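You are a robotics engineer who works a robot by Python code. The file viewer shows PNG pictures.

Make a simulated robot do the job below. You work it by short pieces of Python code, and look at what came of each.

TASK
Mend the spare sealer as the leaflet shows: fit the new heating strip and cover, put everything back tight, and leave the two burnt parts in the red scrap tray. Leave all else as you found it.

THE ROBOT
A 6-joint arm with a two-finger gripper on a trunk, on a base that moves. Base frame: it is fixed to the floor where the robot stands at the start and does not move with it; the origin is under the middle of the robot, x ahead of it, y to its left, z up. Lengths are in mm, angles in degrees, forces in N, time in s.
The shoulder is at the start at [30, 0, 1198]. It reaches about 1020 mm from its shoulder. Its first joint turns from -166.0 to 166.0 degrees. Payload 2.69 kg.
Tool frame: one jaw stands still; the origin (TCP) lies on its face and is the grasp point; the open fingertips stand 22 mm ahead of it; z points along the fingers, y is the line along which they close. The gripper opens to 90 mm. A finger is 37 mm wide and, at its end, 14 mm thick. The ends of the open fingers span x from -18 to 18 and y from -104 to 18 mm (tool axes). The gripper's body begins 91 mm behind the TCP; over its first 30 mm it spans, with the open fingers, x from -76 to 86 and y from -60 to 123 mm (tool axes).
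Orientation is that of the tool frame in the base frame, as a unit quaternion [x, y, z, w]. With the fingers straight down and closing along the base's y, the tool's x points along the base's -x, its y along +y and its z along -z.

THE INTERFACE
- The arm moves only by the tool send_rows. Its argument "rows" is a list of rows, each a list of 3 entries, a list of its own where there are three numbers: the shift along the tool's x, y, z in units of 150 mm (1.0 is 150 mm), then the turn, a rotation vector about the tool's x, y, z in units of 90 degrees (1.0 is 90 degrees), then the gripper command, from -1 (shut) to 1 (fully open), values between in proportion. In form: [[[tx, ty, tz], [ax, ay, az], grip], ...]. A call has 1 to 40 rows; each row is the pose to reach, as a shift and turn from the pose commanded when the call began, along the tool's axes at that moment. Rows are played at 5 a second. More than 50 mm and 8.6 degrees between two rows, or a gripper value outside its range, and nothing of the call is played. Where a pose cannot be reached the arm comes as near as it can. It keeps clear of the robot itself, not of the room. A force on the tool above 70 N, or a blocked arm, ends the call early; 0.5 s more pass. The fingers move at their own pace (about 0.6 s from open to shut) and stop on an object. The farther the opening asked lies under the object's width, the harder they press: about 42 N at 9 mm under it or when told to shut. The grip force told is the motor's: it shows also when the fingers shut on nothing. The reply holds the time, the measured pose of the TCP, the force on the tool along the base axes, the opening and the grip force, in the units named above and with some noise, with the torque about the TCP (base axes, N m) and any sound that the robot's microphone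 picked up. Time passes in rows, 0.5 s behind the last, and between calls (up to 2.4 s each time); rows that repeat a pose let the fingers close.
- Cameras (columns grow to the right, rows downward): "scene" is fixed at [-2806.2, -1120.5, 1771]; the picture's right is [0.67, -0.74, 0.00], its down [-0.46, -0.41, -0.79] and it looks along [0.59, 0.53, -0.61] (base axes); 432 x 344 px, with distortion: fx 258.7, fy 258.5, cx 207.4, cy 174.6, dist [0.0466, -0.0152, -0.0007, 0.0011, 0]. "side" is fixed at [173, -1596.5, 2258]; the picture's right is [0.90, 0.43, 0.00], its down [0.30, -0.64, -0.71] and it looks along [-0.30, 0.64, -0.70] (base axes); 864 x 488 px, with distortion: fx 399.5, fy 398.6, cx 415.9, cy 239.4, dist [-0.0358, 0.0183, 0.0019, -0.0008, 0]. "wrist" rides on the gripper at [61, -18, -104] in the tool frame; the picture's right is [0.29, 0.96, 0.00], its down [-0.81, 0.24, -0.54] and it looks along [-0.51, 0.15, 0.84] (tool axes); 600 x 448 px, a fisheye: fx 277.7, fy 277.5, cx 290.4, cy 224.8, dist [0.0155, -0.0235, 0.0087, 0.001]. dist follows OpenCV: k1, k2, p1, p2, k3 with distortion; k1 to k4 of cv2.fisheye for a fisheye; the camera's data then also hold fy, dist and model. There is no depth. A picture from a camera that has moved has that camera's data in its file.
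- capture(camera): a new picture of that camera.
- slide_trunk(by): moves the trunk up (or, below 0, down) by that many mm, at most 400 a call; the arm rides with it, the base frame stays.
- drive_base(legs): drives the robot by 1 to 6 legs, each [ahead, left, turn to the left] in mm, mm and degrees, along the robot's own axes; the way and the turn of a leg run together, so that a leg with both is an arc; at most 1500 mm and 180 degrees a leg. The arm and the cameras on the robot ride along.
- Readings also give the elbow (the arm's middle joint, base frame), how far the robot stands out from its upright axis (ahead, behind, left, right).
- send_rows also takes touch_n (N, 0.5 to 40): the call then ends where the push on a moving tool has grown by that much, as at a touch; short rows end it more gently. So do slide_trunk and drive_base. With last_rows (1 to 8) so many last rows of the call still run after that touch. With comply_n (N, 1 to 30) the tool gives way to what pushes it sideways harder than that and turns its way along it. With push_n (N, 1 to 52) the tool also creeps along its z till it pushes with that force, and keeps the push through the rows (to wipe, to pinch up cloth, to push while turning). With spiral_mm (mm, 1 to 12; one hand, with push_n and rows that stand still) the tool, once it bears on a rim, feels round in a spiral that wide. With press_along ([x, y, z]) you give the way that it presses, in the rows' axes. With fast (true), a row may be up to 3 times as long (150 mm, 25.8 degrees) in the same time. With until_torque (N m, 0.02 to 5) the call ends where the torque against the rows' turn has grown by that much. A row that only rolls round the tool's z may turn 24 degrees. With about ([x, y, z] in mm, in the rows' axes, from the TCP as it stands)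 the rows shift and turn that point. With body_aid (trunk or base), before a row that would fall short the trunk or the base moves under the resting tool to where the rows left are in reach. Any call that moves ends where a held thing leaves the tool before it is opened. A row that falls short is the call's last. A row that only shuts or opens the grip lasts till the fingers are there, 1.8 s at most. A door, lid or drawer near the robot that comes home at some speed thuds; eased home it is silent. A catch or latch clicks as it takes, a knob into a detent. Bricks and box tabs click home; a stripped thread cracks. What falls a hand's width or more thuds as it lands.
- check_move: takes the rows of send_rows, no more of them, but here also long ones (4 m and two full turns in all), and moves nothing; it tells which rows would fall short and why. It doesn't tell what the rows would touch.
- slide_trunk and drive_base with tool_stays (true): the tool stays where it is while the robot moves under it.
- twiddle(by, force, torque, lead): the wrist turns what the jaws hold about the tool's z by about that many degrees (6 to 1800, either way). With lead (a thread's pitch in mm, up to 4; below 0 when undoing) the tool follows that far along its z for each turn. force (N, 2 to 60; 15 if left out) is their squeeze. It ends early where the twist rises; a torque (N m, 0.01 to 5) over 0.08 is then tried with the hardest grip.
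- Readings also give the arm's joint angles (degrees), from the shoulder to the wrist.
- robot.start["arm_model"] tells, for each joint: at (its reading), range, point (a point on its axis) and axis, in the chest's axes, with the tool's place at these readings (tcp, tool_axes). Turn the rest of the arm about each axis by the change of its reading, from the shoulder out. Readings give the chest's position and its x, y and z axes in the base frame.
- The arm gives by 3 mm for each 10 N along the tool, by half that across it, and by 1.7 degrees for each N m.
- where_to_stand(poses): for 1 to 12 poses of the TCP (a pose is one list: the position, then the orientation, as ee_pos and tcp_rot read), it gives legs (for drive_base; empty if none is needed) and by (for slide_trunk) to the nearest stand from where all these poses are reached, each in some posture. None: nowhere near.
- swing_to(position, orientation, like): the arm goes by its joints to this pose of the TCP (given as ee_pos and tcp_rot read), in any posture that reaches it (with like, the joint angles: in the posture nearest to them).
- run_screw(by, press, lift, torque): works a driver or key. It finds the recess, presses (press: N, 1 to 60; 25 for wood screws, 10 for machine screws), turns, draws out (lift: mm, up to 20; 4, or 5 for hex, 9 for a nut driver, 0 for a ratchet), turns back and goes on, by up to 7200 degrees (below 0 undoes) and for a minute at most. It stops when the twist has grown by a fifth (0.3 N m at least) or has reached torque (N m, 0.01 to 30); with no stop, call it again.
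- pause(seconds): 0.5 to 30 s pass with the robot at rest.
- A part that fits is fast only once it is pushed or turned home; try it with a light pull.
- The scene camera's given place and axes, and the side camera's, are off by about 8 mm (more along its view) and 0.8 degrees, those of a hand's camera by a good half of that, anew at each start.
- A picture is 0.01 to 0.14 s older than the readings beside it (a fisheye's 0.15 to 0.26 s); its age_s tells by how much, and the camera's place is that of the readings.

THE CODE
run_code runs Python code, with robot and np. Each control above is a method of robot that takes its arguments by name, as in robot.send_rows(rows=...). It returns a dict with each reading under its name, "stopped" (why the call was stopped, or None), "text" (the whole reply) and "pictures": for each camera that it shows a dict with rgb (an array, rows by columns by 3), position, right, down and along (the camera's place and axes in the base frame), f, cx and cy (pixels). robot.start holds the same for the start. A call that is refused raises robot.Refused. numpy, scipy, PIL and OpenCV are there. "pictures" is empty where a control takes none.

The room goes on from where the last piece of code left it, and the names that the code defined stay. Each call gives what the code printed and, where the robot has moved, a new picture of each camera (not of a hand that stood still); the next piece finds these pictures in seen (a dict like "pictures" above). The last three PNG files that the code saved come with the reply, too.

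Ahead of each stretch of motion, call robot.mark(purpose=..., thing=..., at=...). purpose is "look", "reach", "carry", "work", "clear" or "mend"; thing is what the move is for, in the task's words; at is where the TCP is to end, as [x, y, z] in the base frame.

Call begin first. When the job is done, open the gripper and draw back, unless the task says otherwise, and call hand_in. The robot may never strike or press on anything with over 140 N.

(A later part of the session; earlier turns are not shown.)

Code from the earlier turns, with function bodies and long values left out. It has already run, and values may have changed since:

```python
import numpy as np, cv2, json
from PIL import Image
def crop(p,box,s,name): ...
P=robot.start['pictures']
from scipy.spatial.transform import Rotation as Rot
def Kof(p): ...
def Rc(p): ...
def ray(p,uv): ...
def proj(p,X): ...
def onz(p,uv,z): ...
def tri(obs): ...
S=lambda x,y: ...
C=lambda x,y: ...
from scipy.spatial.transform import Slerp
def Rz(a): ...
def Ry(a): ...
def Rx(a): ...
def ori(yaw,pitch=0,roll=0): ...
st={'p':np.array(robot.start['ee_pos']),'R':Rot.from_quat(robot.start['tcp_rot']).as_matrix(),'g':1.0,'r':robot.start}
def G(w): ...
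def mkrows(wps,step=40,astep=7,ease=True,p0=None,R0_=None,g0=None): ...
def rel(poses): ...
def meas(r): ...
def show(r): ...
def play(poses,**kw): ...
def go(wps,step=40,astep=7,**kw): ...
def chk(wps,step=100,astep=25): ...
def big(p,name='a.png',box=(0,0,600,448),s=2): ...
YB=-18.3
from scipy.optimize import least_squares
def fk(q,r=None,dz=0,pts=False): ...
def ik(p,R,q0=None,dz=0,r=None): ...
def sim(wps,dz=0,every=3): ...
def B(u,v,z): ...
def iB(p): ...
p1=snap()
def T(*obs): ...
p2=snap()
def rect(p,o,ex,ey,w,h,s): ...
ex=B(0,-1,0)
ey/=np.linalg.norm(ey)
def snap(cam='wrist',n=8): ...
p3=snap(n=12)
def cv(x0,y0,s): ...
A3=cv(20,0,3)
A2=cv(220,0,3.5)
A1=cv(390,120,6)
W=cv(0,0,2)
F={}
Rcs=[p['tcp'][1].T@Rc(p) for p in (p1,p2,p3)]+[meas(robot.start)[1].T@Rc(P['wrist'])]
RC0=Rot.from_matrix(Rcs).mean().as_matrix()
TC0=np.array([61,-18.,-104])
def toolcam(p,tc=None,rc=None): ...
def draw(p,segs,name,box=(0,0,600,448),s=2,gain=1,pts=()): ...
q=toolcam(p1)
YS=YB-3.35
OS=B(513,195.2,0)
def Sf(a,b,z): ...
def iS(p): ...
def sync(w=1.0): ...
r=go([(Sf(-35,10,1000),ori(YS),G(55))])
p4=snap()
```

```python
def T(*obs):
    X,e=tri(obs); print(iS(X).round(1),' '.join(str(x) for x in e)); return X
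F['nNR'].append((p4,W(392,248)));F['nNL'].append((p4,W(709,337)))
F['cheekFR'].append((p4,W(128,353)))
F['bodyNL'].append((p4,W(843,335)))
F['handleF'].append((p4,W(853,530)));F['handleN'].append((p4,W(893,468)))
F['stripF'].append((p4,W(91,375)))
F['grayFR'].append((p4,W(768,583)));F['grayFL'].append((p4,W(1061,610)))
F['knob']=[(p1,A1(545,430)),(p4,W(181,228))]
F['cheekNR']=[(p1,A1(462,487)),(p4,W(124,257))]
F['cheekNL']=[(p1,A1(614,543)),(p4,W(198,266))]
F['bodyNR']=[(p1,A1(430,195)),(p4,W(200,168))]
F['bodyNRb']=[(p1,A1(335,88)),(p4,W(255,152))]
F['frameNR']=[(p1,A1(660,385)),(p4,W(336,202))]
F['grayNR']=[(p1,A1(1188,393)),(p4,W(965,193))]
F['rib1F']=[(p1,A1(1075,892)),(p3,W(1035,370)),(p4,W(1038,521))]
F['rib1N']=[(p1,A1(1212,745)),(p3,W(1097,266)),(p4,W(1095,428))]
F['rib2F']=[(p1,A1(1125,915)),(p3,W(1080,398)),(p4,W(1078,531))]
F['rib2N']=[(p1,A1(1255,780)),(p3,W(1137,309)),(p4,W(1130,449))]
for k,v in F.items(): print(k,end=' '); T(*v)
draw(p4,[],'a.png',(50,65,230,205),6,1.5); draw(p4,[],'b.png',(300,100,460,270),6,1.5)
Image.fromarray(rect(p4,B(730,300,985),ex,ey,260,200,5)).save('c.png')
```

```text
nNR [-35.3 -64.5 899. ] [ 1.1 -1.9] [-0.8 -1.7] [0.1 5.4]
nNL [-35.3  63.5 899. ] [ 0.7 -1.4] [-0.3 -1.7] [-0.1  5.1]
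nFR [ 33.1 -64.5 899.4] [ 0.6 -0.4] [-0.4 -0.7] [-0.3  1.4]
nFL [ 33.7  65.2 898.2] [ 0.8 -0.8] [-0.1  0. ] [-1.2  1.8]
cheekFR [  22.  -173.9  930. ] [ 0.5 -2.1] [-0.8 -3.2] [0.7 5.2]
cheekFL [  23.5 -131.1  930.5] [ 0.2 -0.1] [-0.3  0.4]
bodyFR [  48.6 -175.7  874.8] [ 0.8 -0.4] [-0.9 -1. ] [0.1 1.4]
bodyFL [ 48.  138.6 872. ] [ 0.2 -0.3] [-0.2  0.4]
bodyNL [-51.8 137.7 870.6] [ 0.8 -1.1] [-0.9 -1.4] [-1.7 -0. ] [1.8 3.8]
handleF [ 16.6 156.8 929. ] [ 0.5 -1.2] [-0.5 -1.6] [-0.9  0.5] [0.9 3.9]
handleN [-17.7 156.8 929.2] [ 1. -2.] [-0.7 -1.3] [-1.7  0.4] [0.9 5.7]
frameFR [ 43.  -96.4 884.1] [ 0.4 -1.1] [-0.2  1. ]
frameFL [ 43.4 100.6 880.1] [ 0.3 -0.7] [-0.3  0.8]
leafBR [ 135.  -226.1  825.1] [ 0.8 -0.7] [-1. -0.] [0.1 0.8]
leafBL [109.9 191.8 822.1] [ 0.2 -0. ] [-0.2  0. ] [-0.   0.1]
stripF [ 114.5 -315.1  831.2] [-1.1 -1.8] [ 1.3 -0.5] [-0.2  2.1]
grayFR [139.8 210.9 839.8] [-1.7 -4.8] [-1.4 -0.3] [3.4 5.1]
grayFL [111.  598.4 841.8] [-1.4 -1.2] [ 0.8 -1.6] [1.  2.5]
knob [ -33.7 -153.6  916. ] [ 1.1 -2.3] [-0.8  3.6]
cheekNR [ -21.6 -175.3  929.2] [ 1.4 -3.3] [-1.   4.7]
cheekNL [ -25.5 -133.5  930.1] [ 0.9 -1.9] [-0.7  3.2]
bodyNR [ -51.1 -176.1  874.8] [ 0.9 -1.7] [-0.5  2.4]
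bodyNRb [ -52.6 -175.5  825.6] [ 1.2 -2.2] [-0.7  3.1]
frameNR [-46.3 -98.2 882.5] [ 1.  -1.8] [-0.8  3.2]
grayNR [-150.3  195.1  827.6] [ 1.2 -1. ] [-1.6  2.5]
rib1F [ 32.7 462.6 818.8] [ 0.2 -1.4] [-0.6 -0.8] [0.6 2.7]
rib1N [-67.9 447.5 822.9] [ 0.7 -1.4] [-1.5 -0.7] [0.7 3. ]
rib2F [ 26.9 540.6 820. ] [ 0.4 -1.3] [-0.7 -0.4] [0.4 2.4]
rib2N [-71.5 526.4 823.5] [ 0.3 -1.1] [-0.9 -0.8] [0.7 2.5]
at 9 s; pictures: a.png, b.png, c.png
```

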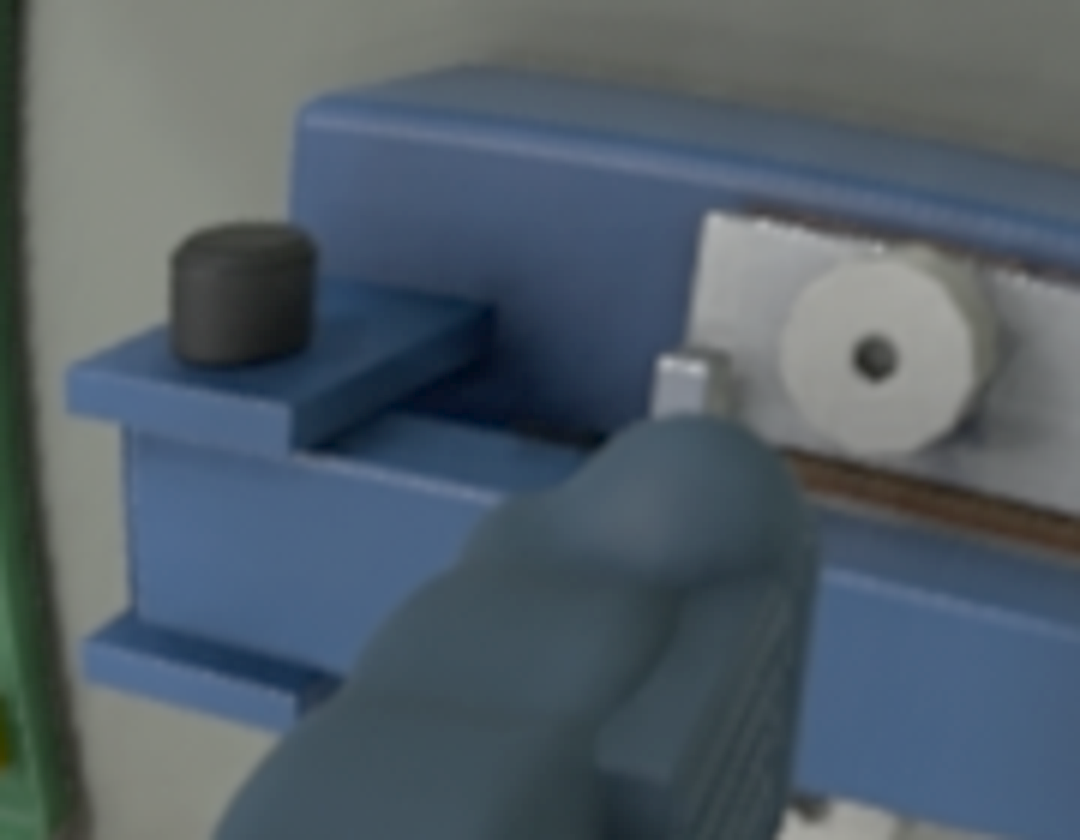

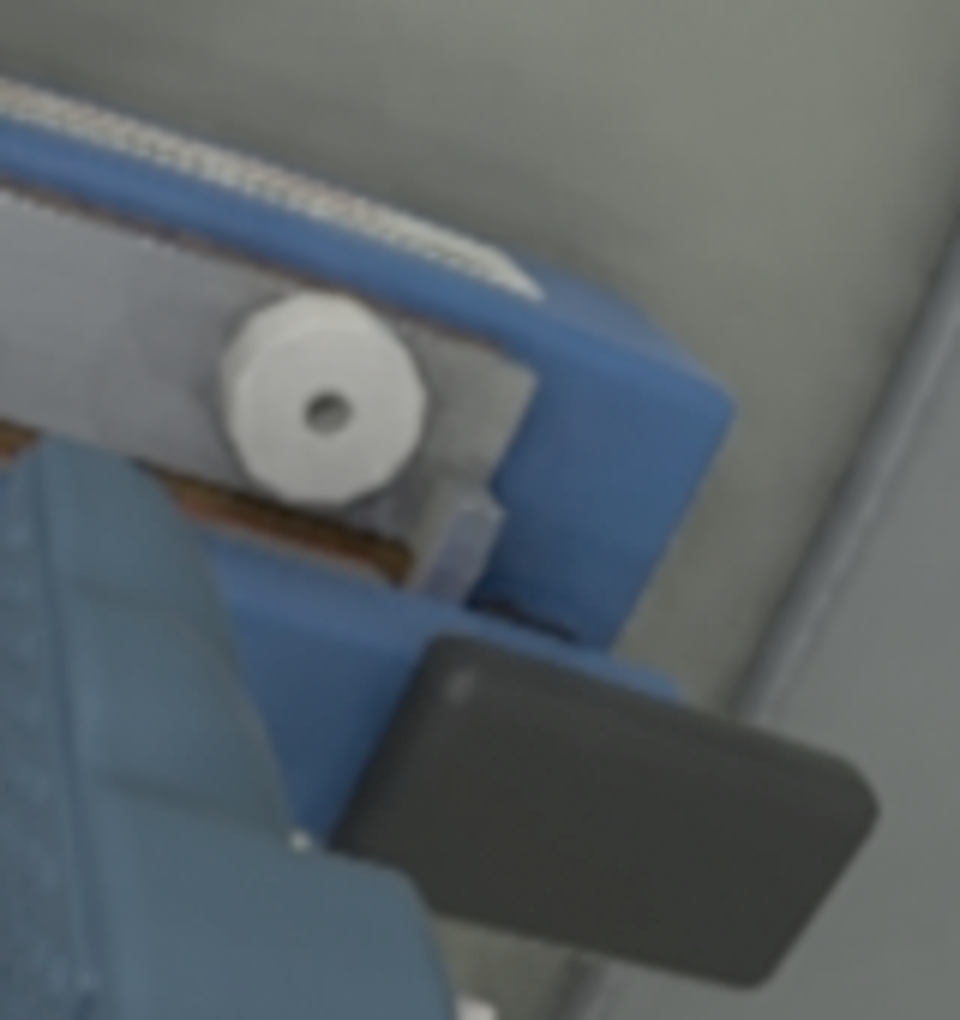

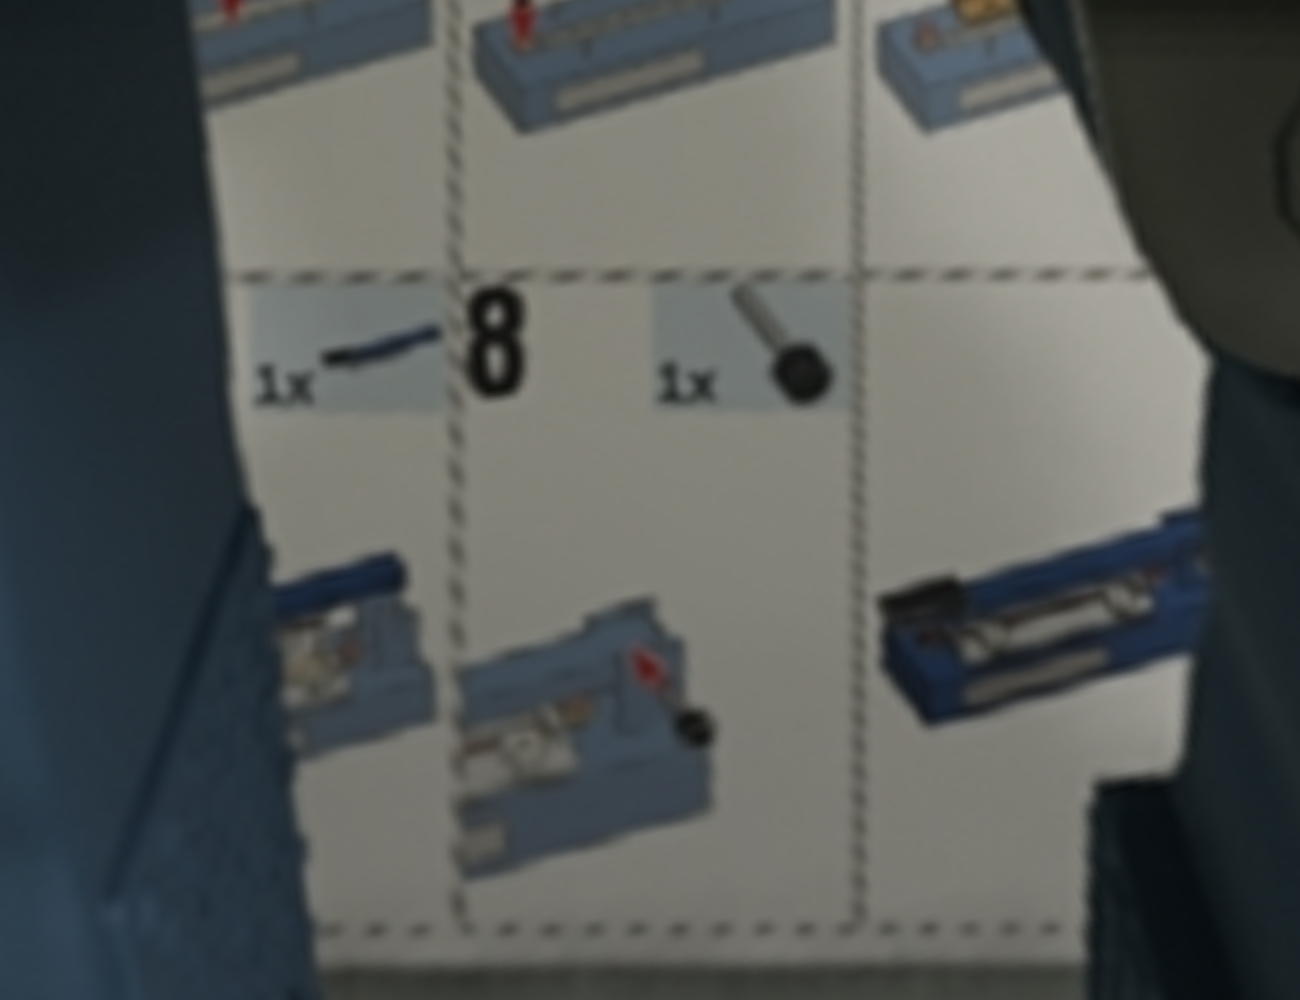

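```python
p4b=snap()
def shift(a,b,box):
    x0,y0,x1,y1=box
    A=cv2.cvtColor(a['rgb'],cv2.COLOR_RGB2GRAY)[y0:y1,x0:x1].astype(np.float32);Bq=cv2.cvtColor(b['rgb'],cv2.COLOR_RGB2GRAY)[y0:y1,x0:x1].astype(np.float32)
    return cv2.phaseCorrelate(A,Bq,cv2.createHanningWindow(A.shape[::-1],cv2.CV_32F))
for p in (p4,seen['wrist'],p4b):
    t,R=meas(st['r']); print(iS(p['position']),R.T@(p['position']-t),np.degrees(Rot.from_matrix(R.T@Rc(p)@RC0.T).as_rotvec()),p['age_s'],shift(p4,p,(150,70,410,170)))
print(st['r']['text'])
a,Bm=fk(st['r']['joint angles']);print(iS(a),np.degrees(Rot.from_matrix(Bm@R.T).as_rotvec()),np.degrees(Rot.from_matrix(R@st['R'].T).as_rotvec()))
```

```text
[ -99.04   -8.38 1101.7 ] [  59.64  -18.61 -104.19] [-0.01  0.01  0.09] 0.212 ((8.120082384266425e-09, 2.1316282072803006e-14), 0.9999999850378234)
[ -99.04   -8.38 1101.7 ] [  59.64  -18.61 -104.19] [-0.01  0.01  0.09] 0.212 ((0.010233001412586873, -0.0007963451869912319), 0.9271774570323803)
[ -99.04   -8.38 1101.7 ] [  59.64  -18.61 -104.19] [-0.01  0.01  0.09] 0.212 ((-0.028582070414813643, -0.01957668548774194), 0.9425648374204283)
clock: 9.2
ee_pos: [516.3, 48.3, 998.0]
tcp_rot: [0.185, 0.983, -0.001, 0.004]
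force: [-0.2, -0.9, 0.4]
wrist_torque: [0.01, -0.01, -0.01]
grip_width: 54.8
finger_force: 0.2
joint angles: [-5.8, 30.8, 0.0, 115.1, -0.5, 33.5, 27.7]
elbow: [267.7, 26.6, 1529.2]
joints allow a turn about the tool's z of: [140.0, -200.0]
trunk travel left (down, up): [-267.0, 273.0]
robot x, y, heading: [1.1, 1.8, 0.2]
stands out: [645.0, 270.0, 270.0, 270.0]
chest position: [4.2, 0.0, 1196.5]
chest axes: [[1.0, 0.0, -0.0029], [0.0, 1.0, -0.0002], [0.0029, 0.0002, 1.0]]
[-38.65  12.79 998.3 ] [-0.16 -0.08 -0.17] [-0.2  -0.43  0.33]
at 9 s; pictures: none, as the robot has not moved
```

```python
def smooth(wps,v=200,w=36,Tw=0.4,hold=1):
    """wps: (p,R,g[,v]); eased and blended path sampled at 5 Hz"""
    p,R,g=st['p'],st['R'],st['g']; ts=[0];Ps=[p];Rs=[R];Gs=[g]
    for wp in wps:
        q=p if wp[0] is None else np.array(wp[0],float); Q=R if len(wp)<2 or wp[1] is None else wp[1]; h=g if len(wp)<3 or wp[2] is None else wp[2]
        vv=wp[3] if len(wp)>3 else v
        d=max(np.linalg.norm(q-p)/vv,np.degrees(Rot.from_matrix(R.T@Q).magnitude())/w,abs(h-g)*0.3,0.05)
        ts.append(ts[-1]+d);Ps.append(q);Rs.append(Q);Gs.append(h);p,R,g=q,Q,h
    ts=np.array(ts);Ps=np.array(Ps);sl=Slerp(ts,Rot.from_matrix(Rs))
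    n=int(np.ceil((ts[-1]+Tw)/0.2-1e-6)); k=(ts[-1]+Tw)/n; out=[]
    for i in range(1,n+1):
        tt=np.clip(i*k-np.linspace(0,Tw,17),0,ts[-1])
        out.append((np.array([np.interp(tt,ts,Ps[:,j]).mean() for j in range(3)]),sl(tt).mean().as_matrix(),float(np.clip(np.interp(tt,ts,Gs).mean(),-1,1))))
    out[-1]=(Ps[-1],Rs[-1],Gs[-1])
    return out+[out[-1]]*hold
LOG=[]
def mv(wps,v=200,w=36,Tw=0.4,hold=1,**kw):
    ps=smooth(wps,v,w,Tw,hold); tgt=ps[-1]
    while len(ps)>40:
        r=play(ps[:40],**kw); ps=ps[40:]
        if r['stopped']: return r
    r=play(ps,**kw); pm,Rm=meas(r)
    print('    S',iS(pm).round(1),'err',((pm-tgt[0])@Rz(YS)).round(1),'rot err',(np.degrees(Rot.from_matrix(Rm@tgt[1].T).as_rotvec())@Rz(YS)).round(2),'F(S)',(np.array(r['force'])@Rz(YS)).round(1))
    return r
r=mv([(Sf(-44,-138,965),ori(YS),G(40))],hold=2)
p5=snap(); draw(p5,[],'a.png',s=2,gain=1.3)
t,R=meas(r);print(R.T@(p5['position']-t))
```

```text
t 11.4 pos [455.7, -87.6, 960.9] F [0.0, -0.1, 0.4] T [0.0, 0.02, 0.01] w 40.6 ff 0.1 J [11.5, 30.7, 0.0, 125.4, 0.1, 23.5, 10.1] stop None
    mean force: [0.15, -0.01, -0.03] | joints allow a turn about the tool's z of: [160.0, -180.0]
    S [ -44.8 -138.1  960.9] err [-0.8 -0.1 -4.1] rot err [ 0.06 -0.34 -0.03] F(S) [ 0.  -0.1  0.4]
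[  61.85  -15.99 -104.08]
at 11 s; pictures: scene, wrist, side, a.png
```

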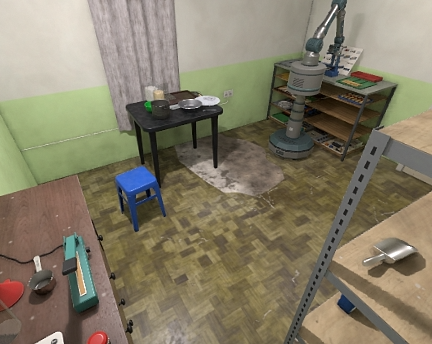

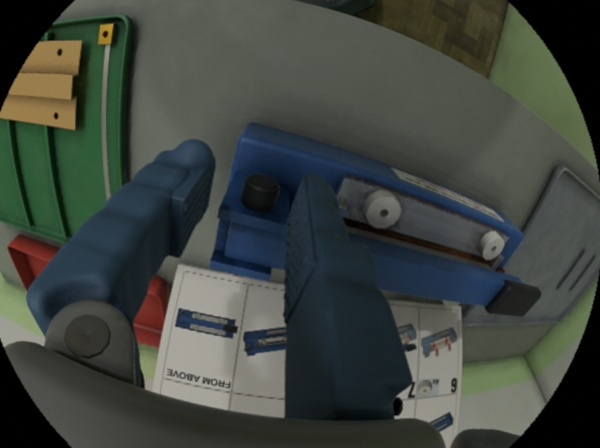

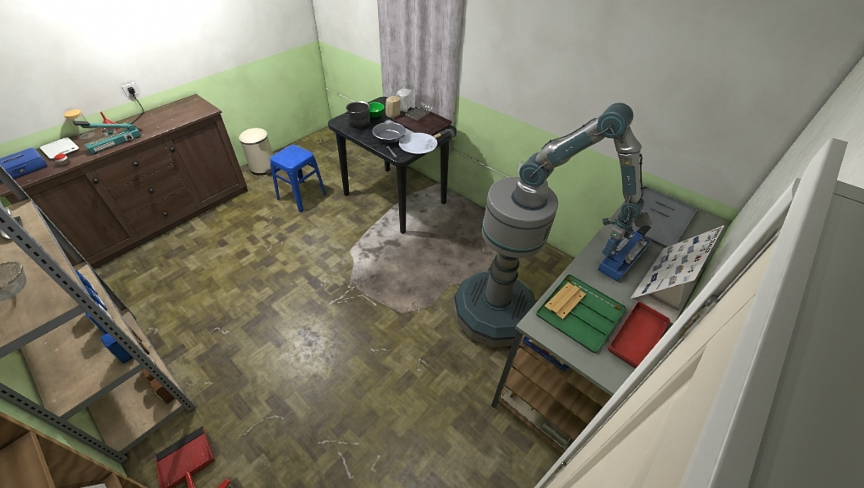

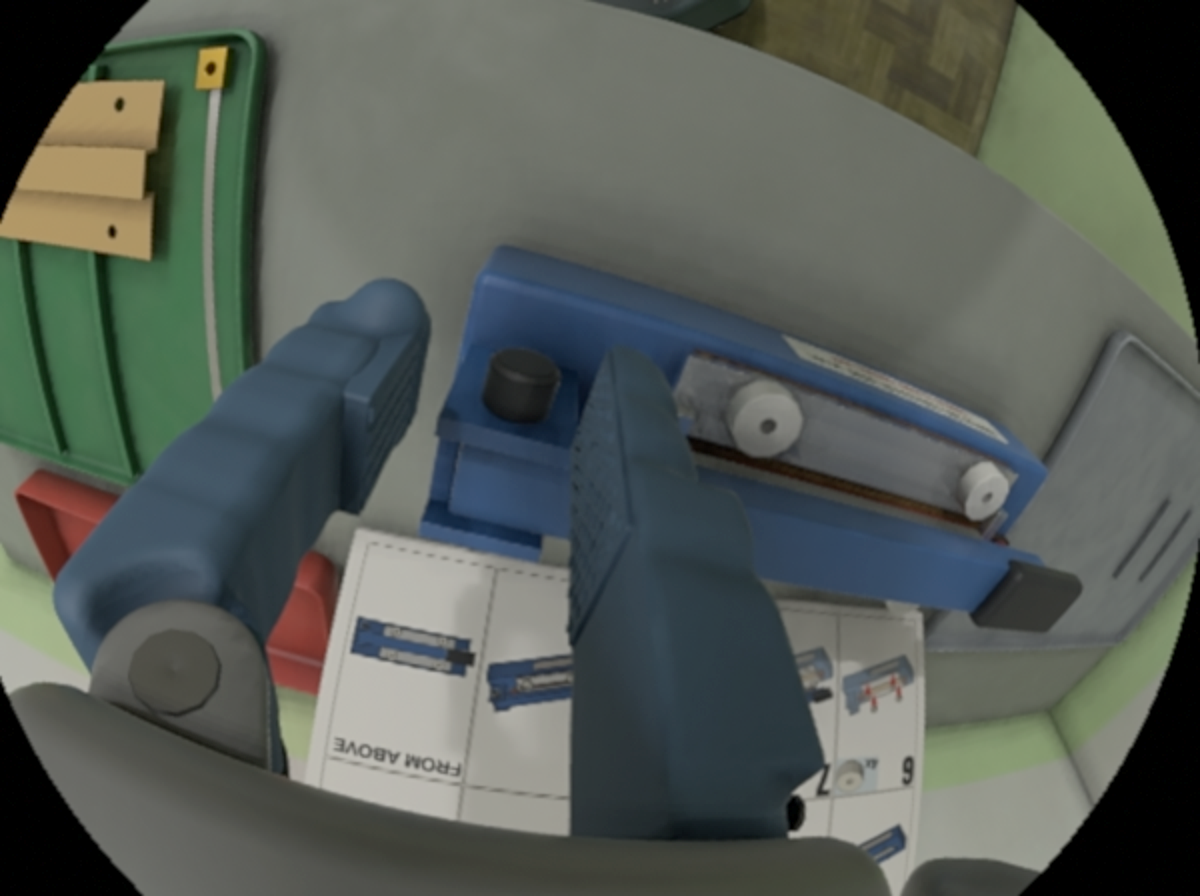

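```python
F['nNR'].append((p5,W(767,426)));F['nNL'].append((p5,W(989,496)))
F['cheekFR'].append((p5,W(421,533)));F['cheekFL'].append((p5,W(539,559)))
F['bodyNL'].append((p5,W(1046,470)))
F['handleF'].append((p5,W(1045,632)));F['handleN'].append((p5,W(1082,585)))
F['knob'].append((p5,W(521,385)))
F['cheekNR'].append((p5,W(438,420)))
F['bodyNR'].append((p5,W(482,273)));F['bodyNRb'].append((p5,W(499,245)))
F['frameNR'].append((p5,W(690,353)))
F['leafBR'].append((p5,W(357,529)));F['leafBL'].append((p5,W(923,612)))
F['stripN']=[(p1,W(726,69)),(p5,W(210,68))]
F['covNL']=[(p1,W(615,58)),(p5,W(119,104))]
F['covFL']=[(p1,W(569,170)),(p5,W(112,231))]
F['covFR']=[(p1,W(351,109)),(P['wrist'],W(495,546))]
F['covNR']=[(p1,W(379,-2)),(P['wrist'],W(552,487))]
for k,v in F.items():
    print(k,end=' '); T(*[o for o in v if o[0] is not p4] if sum(o[0] is not p4 for o in v)>1 else v)
draw(p5,[],'a.png',(190,120,330,290),6,1.7)
```

```text
nNR [-33.6 -63.3 899. ] [ 0.7 -0.7] [-0.3  0.7] [-0.8  0.8]
nNL [-34.   65.7 898.5] [ 0.5 -0.7] [0.1 0.4] [-0.8  0.9]
nFR [ 33.1 -64.5 899.4] [ 0.6 -0.4] [-0.4 -0.7] [-0.3  1.4]
nFL [ 33.7  65.2 898.2] [ 0.8 -0.8] [-0.1  0. ] [-1.2  1.8]
cheekFR [  24.2 -172.   929.1] [ 0.1 -0.8] [1.3 0.3] [-1.5  1.3]
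cheekFL [  23.4 -130.5  929.1] [ 0.1 -0.9] [0.6 0.3] [-0.7  1.5]
bodyFR [  48.6 -175.7  874.8] [ 0.8 -0.4] [-0.9 -1. ] [0.1 1.4]
bodyFL [ 48.  138.6 872. ] [ 0.2 -0.3] [-0.2  0.4]
bodyNL [-50.8 138.5 870.9] [ 0.6 -0.4] [-0.8 -0.2] [-1.2  1.3] [0.9 0.1]
handleF [ 17.2 156.4 930.6] [ 0.6 -0.4] [-0.2 -0.4] [-1.1  1.6] [0.3 0. ]
handleN [-16.8 157.2 929.7] [ 0.9 -1.4] [-0.6 -0.2] [-1.4  1.8] [0.5 1.6]
frameFR [ 43.  -96.4 884.1] [ 0.4 -1.1] [-0.2  1. ]
frameFL [ 43.4 100.6 880.1] [ 0.3 -0.7] [-0.3  0.8]
leafBR [ 135.  -225.7  824.4] [ 1.  -0.9] [-0.4 -0.1] [0.6 0.7] [-1.4  0.6]
leafBL [109.9 191.7 822.4] [0.2 0. ] [-0.1  0.1] [-0.   0.1] [-0.1 -0.1]
stripF [ 112.6 -307.5  840. ] [ 0.1 -0.5] [-0.1  0.4]
grayFR [137.9 208.9 849.5] [ 0.7 -1.7] [-0.8  2.2]
grayFL [106.  567.6 859.7] [-0.2  0.5] [ 0.2 -0.7]
knob [ -30.7 -150.5  913.4] [ 0.2 -0.7] [-0.1  1.4]
cheekNR [ -18.1 -171.7  925.9] [ 0.3 -1.6] [-0.2  3. ]
cheekNL [ -25.5 -133.5  930.1] [ 0.9 -1.9] [-0.7  3.2]
bodyNR [ -49.3 -173.8  871.9] [ 0.3 -0.8] [-0.2  1.5]
bodyNRb [ -49.8 -174.3  824.1] [ 0.2 -0.6] [-0.1  1. ]
frameNR [-43.6 -93.8 878.6] [ 0.2 -0.7] [-0.2  1.4]
grayNR [-150.3  195.1  827.6] [ 1.2 -1. ] [-1.6  2.5]
rib1F [ 33.7 459.6 823.1] [ 0.3 -0.2] [-0.5  0.4]
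rib1N [-66.1 445.8 826.2] [ 0.8 -0.2] [-1.2  0.7]
rib2F [ 27.8 535.7 824.7] [ 0.5 -0.2] [-0.7  0.5]
rib2N [-69.9 524.2 826.9] [ 0.4 -0.1] [-0.6  0.3]
stripN [-110.1 -328.9  830.6] [ 0.4 -0.8] [-0.1  1. ]
covNL [ -92.3 -384.1  834.7] [ 0.3 -0.9] [-0.1  1. ]
covFL [ -24.4 -385.   833.7] [ 0.2 -1. ] [-0.1  1.1]
covFR [ -21.5 -518.2  829.4] [-1.4  1.1] [ 1.2 -0.6]
covNR [ -89.4 -517.5  829.2] [-1.2  0.9] [ 1.1 -0.4]
at 11 s; pictures: a.png
```

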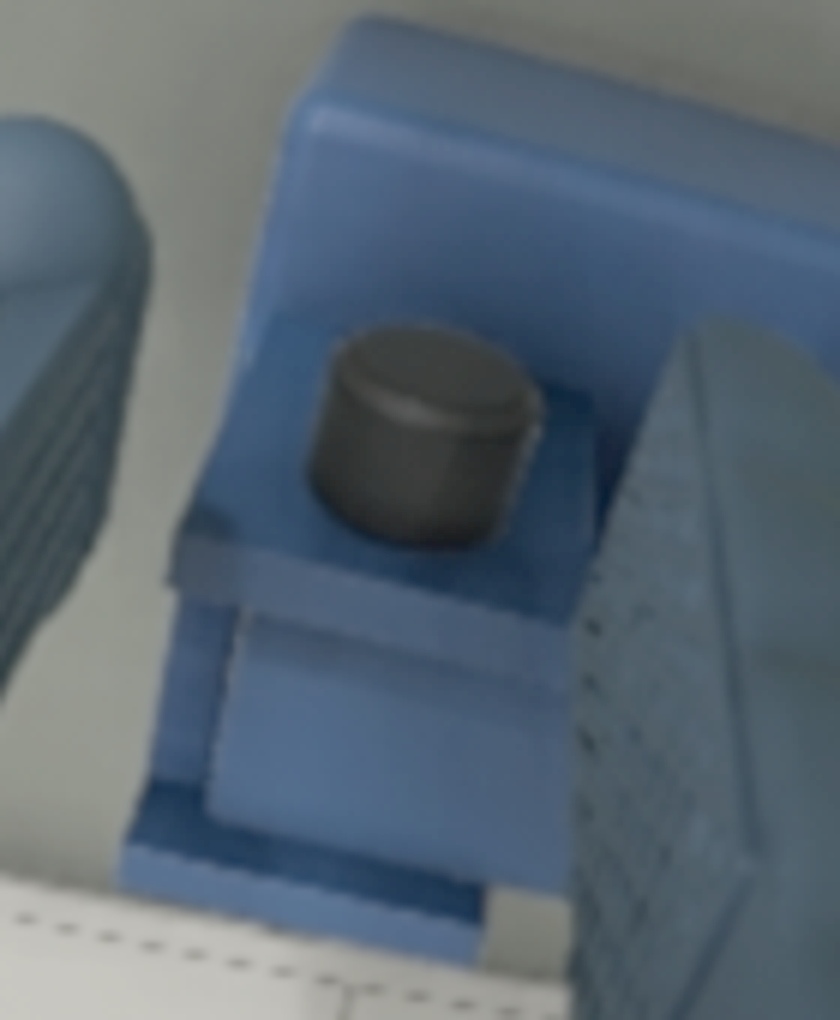

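```python
q=toolcam(p1);Ab=cv(260,160,6)
pad=dict(nt=Ab(268,95),nb=Ab(328,630),fb=Ab(152,978),ft=Ab(158,372))
for k,uv in pad.items():
    d=ray(q,uv); print(k,TC0+d*(0-TC0[1])/d[1], d/d[1])
def basepose(p):
    """tool pose from the picture's own camera data, averaged with the reply's reading"""
    R=Rc(p)@RC0.T; U,_,V=np.linalg.svd(R);R=U@V; t=p['position']-R@TC0
    if 'tcp' in p and np.linalg.norm(p['tcp'][0]-t)<4.5:
        t=(t+p['tcp'][0])/2; R=Rot.from_matrix([R,p['tcp'][1]]).mean().as_matrix()
    return t,R
CAL={'tc':TC0.copy(),'rc':RC0.copy()}
def cam(p,t=None,R=None,tc=None,rc=None):
    if t is None: t,R=p['fit'] if 'fit' in p else basepose(p)
    tc=CAL['tc'] if tc is None else tc; rc=CAL['rc'] if rc is None else rc
    q=dict(p); q['position']=t+R@tc; q['right'],q['down'],q['along']=(R@rc).T; return q
def BA(F,loose=(),extra=None,verbose=True,sig=0.6,setcal=True):
    pics=[]
    for v in F.values():
        for p,uv in v:
            if not any(p is x for x in pics): pics.append(p)
    keys=[k for k in F if len(F[k])>1]
    X0=np.array([tri([(cam(p),uv) for p,uv in F[k]])[0] for k in keys]); bp=[basepose(p) for p in pics]; n=len(pics)
    ob=[[(j,uv) for j,k in enumerate(keys) for p,uv in F[k] if p is pp] for pp in pics]
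    def un(x):
        tc=TC0+x[:3];rc=Rot.from_rotvec(np.radians(x[3:6])).as_matrix()@RC0
        ps=[(bp[i][0]+x[6+6*i:9+6*i],Rot.from_rotvec(np.radians(x[9+6*i:12+6*i])).as_matrix()@bp[i][1]) for i in range(n)]
        return tc,rc,ps,X0+x[6+6*n:].reshape(-1,3)
    def f(x):
        tc,rc,ps,X=un(x); res=[x[:3]/3,x[3:6]/0.35]
        for i,pp in enumerate(pics):
            lo=any(pp is l for l in loose)
            res+= [x[6+6*i:9+6*i]/(4 if lo else 0.7),x[9+6*i:12+6*i]/(0.5 if lo else 0.1)]
            if ob[i]:
                js=[j for j,_ in ob[i]]; res.append(((proj(cam(pp,*ps[i],tc,rc),X[js]).reshape(-1,2)-np.array([u for _,u in ob[i]]))/sig).ravel())
        if extra: res.append(extra(tc,rc,dict(zip(keys,X))))
        return np.concatenate(res)
    s=least_squares(f,np.zeros(6+6*n+3*len(keys)),loss='soft_l1',f_scale=2)
    tc,rc,ps,X=un(s.x); C=np.linalg.inv(s.jac.T@s.jac)
    print('mount',s.x[:6].round(2),'+-',np.sqrt(np.diag(C)[:6]).round(2),'cost',round(s.cost,1),'dof',len(s.fun)-len(s.x))
    if setcal:
        CAL['tc'],CAL['rc']=tc,rc
        for p,z in zip(pics,ps): p['fit']=z
    if verbose:
        for i in range(n): print('pic',i,s.x[6+6*i:12+6*i].round(2))
        for k,x in zip(keys,X): print(k,iS(x).round(1),np.round([np.linalg.norm(proj(cam(p),x)-uv) for p,uv in F[k]],1))
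    return dict(zip(keys,X))
def padres(tc,rc,X):
    q=toolcam(p1,tc,rc); c={}
    for k,uv in pad.items():
        d=ray(q,uv); c[k]=tc+d*(0-tc[1])/d[1]
    return np.array([(c['nb'][0]+c['fb'][0])/3.0])
F2={k:v for k,v in F.items() if k not in('grayFR','grayFL','grayNR','knob','cheekNR','cheekNL')}
XS=BA(F2,loose=[p4],setcal=False,verbose=False)
XS=BA(F2,loose=[p4],extra=padres)
q=toolcam(p1,CAL['tc'],CAL['rc'])
for k,uv in pad.items():
    d=ray(q,uv); print(k,CAL['tc']+d*(0-CAL['tc'][1])/d[1])
```

```text
nt [21.    0.    2.49] [-2.22  1.    5.92]
nb [ 21.09   0.   -53.44] [-2.22  1.    2.81]
fb [ -4.4    0.   -52.11] [-3.63  1.    2.88]
ft [-6.14  0.    8.26] [-3.73  1.    6.24]
mount [ 0.48  0.98 -0.08 -0.19 -0.31 -0.39] +- [2.5  2.85 2.61 0.18 0.32 0.11] cost 27.4 dof 90
mount [-1.08 -2.9  -0.29 -0.16 -0.34 -0.4 ] +- [2.31 1.05 2.61 0.18 0.32 0.11] cost 28.5 dof 91
pic 0 [ 0.29 -0.61 -0.05 -0.05 -0.    0.06]
pic 1 [-0.56  0.54 -0.21 -0.01 -0.05 -0.07]
pic 2 [ 4.4   1.05  3.08  0.08 -0.08 -0.04]
pic 3 [-0.06 -0.23  0.92  0.03  0.01  0.  ]
pic 4 [ 0.36 -0.02 -0.47  0.01 -0.01  0.01]
pic 5 [-0.18  0.28 -0.15  0.02  0.02  0.02]
nNR [-32.3 -65.2 899.3] [0.2 0.3 0.6 0.7]
nNL [-33.5  64.4 899.1] [0.1 0.5 0.2 0.5]
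nFR [ 35.4 -64.9 899. ] [0.3 0.1 0.1]
nFL [ 34.7  65.  898.3] [0.4 0.1 0.2]
cheekFR [  25.7 -174.3  930.7] [0.2 0.9 1.1 0.6]
cheekFL [  25.2 -132.7  930.2] [0.6 0.3 0.5]
bodyFR [  52.1 -176.5  873.8] [0.1 0.2 0.1]
bodyFL [ 49.6 138.1 872.8] [0.2 0.2]
bodyNL [-49.8 137.4 871.2] [0.4 0.8 0.3 0.5 0.6]
handleF [ 17.4 155.2 932.4] [0.5 0.2 0.2 0.4 0.4]
handleN [-16.9 156.3 930.3] [1.  0.5 0.2 0.2 0.7]
frameFR [ 46.5 -97.4 882.4] [0.1 0.1]
frameFL [ 45.2 100.1 880.7] [0.1 0.1]
leafBR [ 139.8 -226.5  824.1] [0.6 0.5 0.1 0.3]
leafBL [110.9 191.5 824.4] [0.7 0.4 0.5 0.4]
stripF [ 120.6 -314.3  832.5] [0.2 0.5 0.4]
bodyNR [ -47.1 -177.2  873.7] [0.2 1.3 0.6]
bodyNRb [ -47.5 -177.1  824. ] [0.4 0.9 0.8]
frameNR [-42.6 -98.  881.9] [0.4 0.8 0.7]
rib1F [ 32.5 462.8 821.7] [0.3 0.2 0.3]
rib1N [-68.4 448.3 824.5] [0.5 0.3 0.2]
rib2F [ 25.7 538.9 824.2] [0.2 0.  0.1]
rib2N [-72.3 527.7 825.1] [0.1 0.  0.1]
stripN [-106.6 -332.4  831.4] [0.1 0.1]
covNL [ -88.4 -387.4  835.5] [0.1 0.1]
covFL [ -20.6 -387.8  834.7] [0. 0.]
covFR [ -19.9 -518.6  833.6] [0.3 0.4]
covNR [ -87.1 -518.5  832.9] [0. 0.]
nt [14.38  0.   15.15]
nb [ 14.45   0.   -47.25]
fb [-13.74   0.   -46.5 ]
ft [-15.34   0.    20.07]
at 11 s; pictures: none, as the robot has not moved
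```

```python
def circ(c,r,axis='z',n=24,fr=None):
    fr=fr or Sf; t=np.linspace(0,2*np.pi,n+1); o=[]
    for a in t:
        d={'z':(np.cos(a),np.sin(a),0),'a':(0,np.cos(a),np.sin(a))}[axis]
        o.append(fr(*(np.array(c)+r*np.array(d))))
    return o
def rectS(a0,a1,b0,b1,z): return [Sf(a0,b0,z),Sf(a1,b0,z),Sf(a1,b1,z),Sf(a0,b1,z),Sf(a0,b0,z)]
A5=cv(190,120,6)
print('face centre',end=' ');T((cam(p5),A5(438,375)),(cam(p4),cv(50,65,6)(245,245)))
print('centre',end=' ');T((cam(p5),A5(424,436)),(cam(p1),A1(545,430)),(cam(p4),cv(50,65,6)(243,293)))
sg=[circ((-38,-153.5,915),10,'a'),circ((-22,-153.5,915),10,'a'),rectS(-22,-15,-174,-133,930),rectS(18,25,-174,-133,930)]
draw(cam(p5),sg,'a.png',(190,120,330,290),6,1.7);draw(cam(p1),sg,'b.png',(420,150,520,250),8,1.7);draw(cam(p4),sg,'c.png',(50,85,150,195),8,1.7)
```

```text
face centre [ -36.6 -154.1  916.3] [-0.1  0.1] [ 0.  -0.1]
centre [ -29.7 -154.1  915.9] [-0.5 -0.3] [0.1 0.2] [0.2 0. ]
at 11 s; pictures: a.png, b.png, c.png
```

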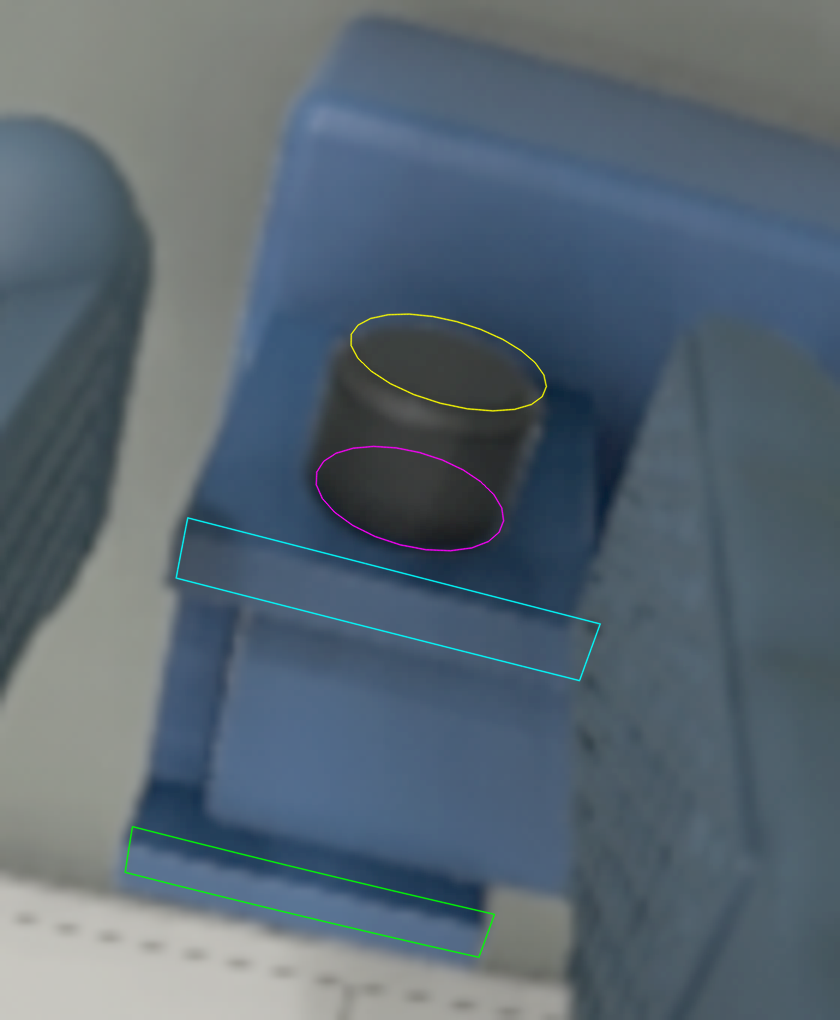

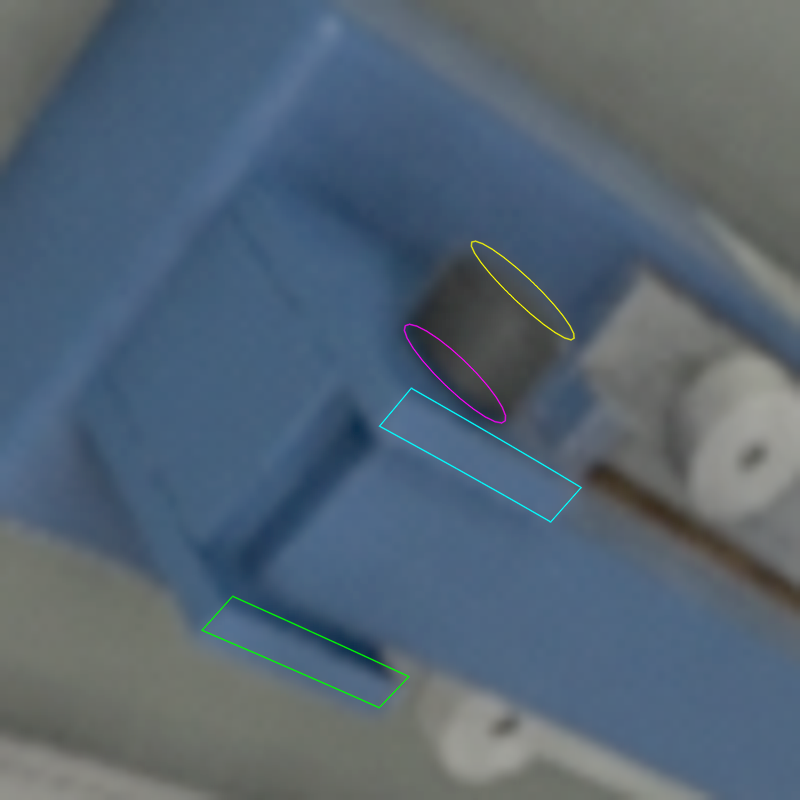

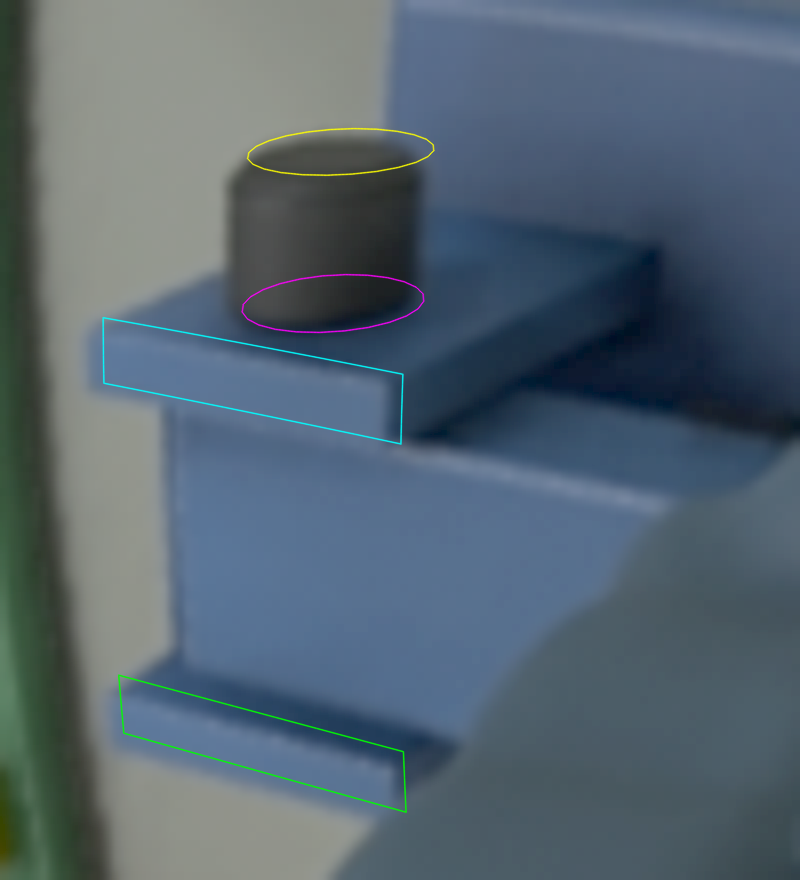

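```python
OS=Sf(1.1,-0.2,0); YS=YS+0.45
for k in ('nNR','nNL','nFR','nFL','cheekFR','bodyNR','bodyFL'): print(k,iS(XS[k]).round(1))
def tcam(p): return toolcam(p,CAL['tc'],CAL['rc'])
grid=[[(14.3,y,-40),(14.3,y,30)] for y in range(-100,1,20)]+[[(14.3,-110,z),(14.3,0,z)] for z in (-40,-20,0,20)]
draw(tcam(p5),grid,'a.png',(120,120,330,290),5,1.9)
draw(tcam(p1),grid,'b.png',(20,100,230,270),5,1.9)
draw(tcam(p4),grid,'c.png',(100,110,310,280),5,1.9)
```

```text
nNR [-33.9 -64.7 899.3]
nNL [-34.1  64.9 899.1]
nFR [ 33.8 -65.  899. ]
nFL [ 34.1  64.9 898.3]
cheekFR [  23.3 -174.2  930.7]
bodyNR [ -49.6 -176.6  873.7]
bodyFL [ 49.6 138.  872.8]
at 11 s; pictures: a.png, b.png, c.png
```

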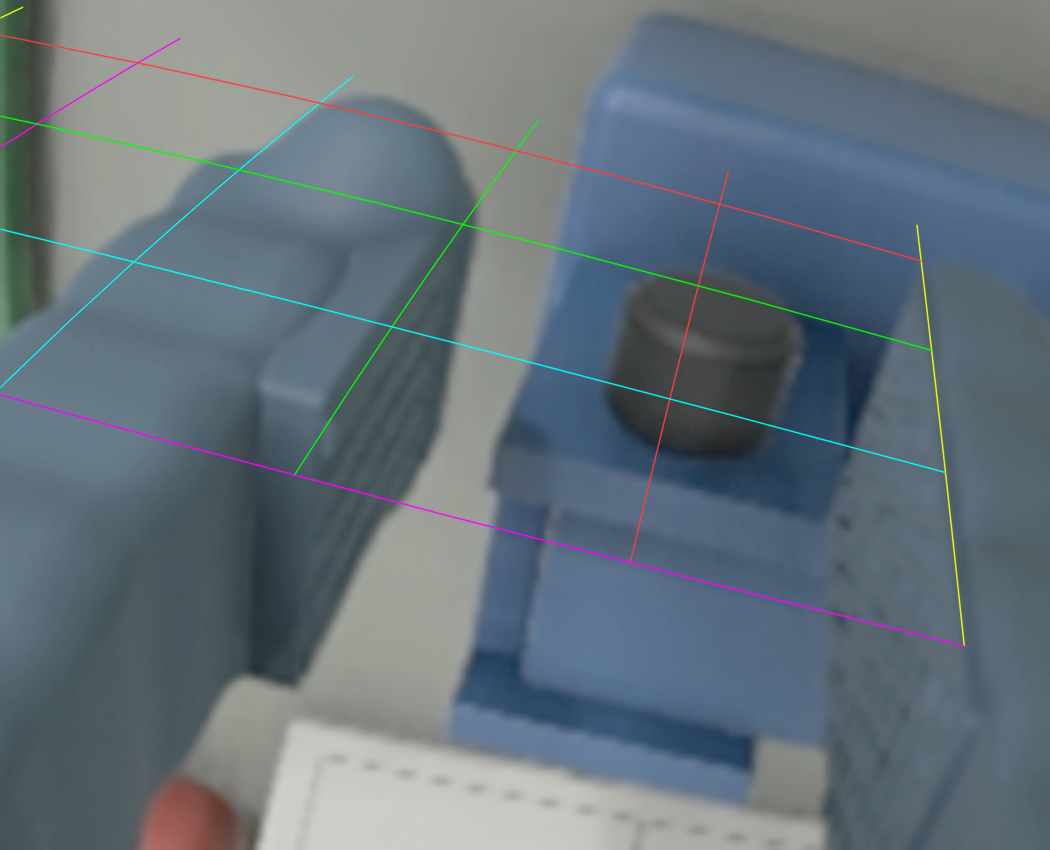

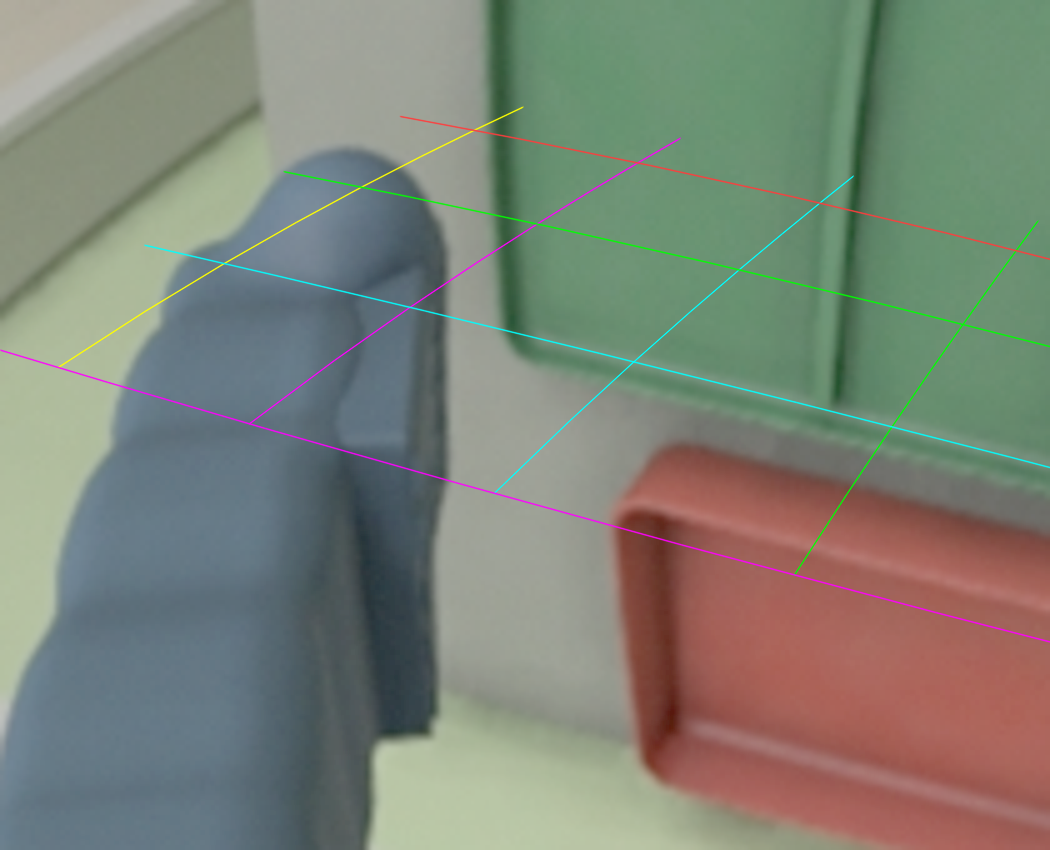

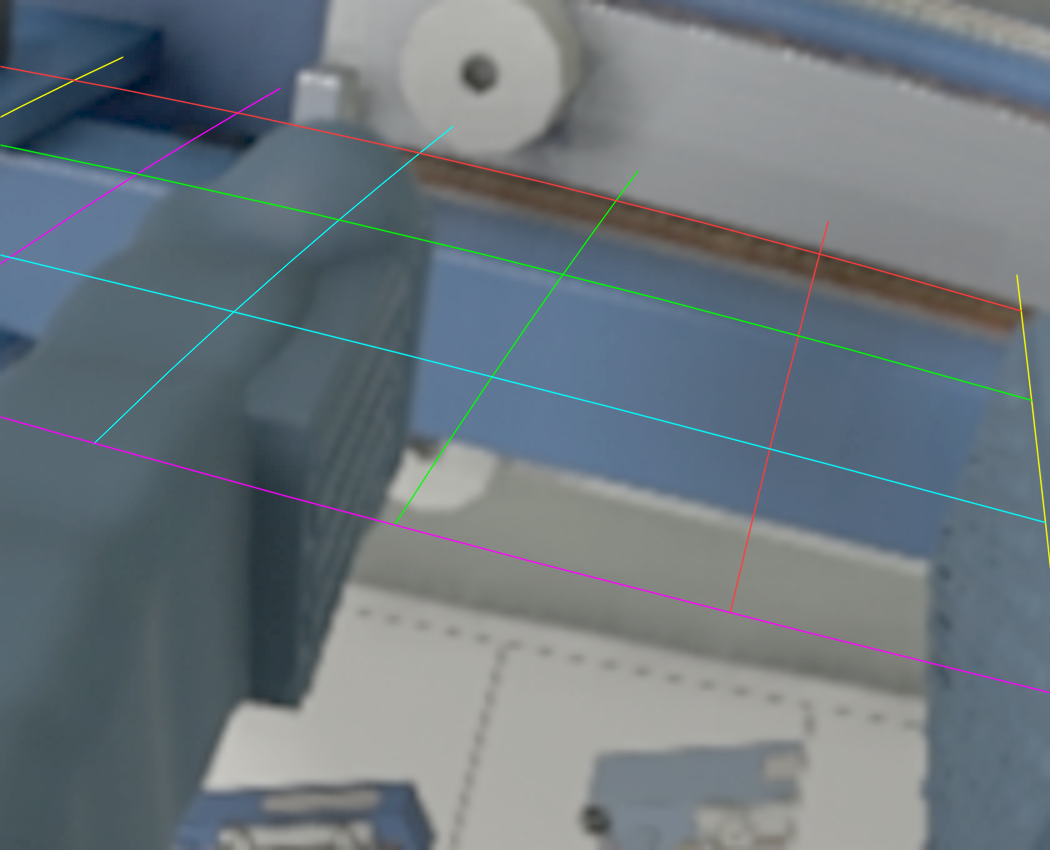

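```python
KN=tri([(cam(p5),A5(424,436)),(cam(p1),A1(545,430)),(cam(p4),cv(50,65,6)(243,293))])[0];print(iS(KN))
t5,R5=p5['fit'];print('fit tcp',iS(t5),np.degrees(Rot.from_matrix(R5@st['R'].T).as_rotvec()))
st['p']=t5.copy()
r=mv([(Sf(-43.5,-142,950),ori(YS),G(30)),(Sf(-43.5,-142,927),None,None,30)],v=60,touch_n=5,hold=2)
p6=snap(); draw(cam(p6),[circ((-38.9,-153.8,916),10,'a'),circ((-24,-153.8,916),10,'a')],'a.png',(170,110,370,290),5,1.7)
```

```text
[ -32.01 -153.63  915.9 ]
fit tcp [ -47.49 -136.83  961.81] [ 0.01 -0.29 -0.1 ]
t 13.4 pos [455.7, -93.4, 936.4] F [-0.6, -0.3, 0.0] T [0.02, 0.01, -0.05] w 29.6 ff 1.1 J [12.1, 34.3, 0.0, 124.5, -0.5, 21.1, 9.9] stop stopped in row 6: the force on the tool changed by as much as was asked; the commanded pose now lies on the row's line, as far along as the tool got
    joints allow a turn about the tool's z of: [160.0, -180.0] | stopped in row 6: the force on the tool changed by as much as was asked; the commanded pose now lies on the row's line, as far along as the tool got
    S [ -44.9 -143.   936.4] err [-1.4 -1.   9.4] rot err [-0.25  0.07 -0.23] F(S) [-0.5 -0.5  0. ]
at 13 s; pictures: scene, wrist, side, a.png
```

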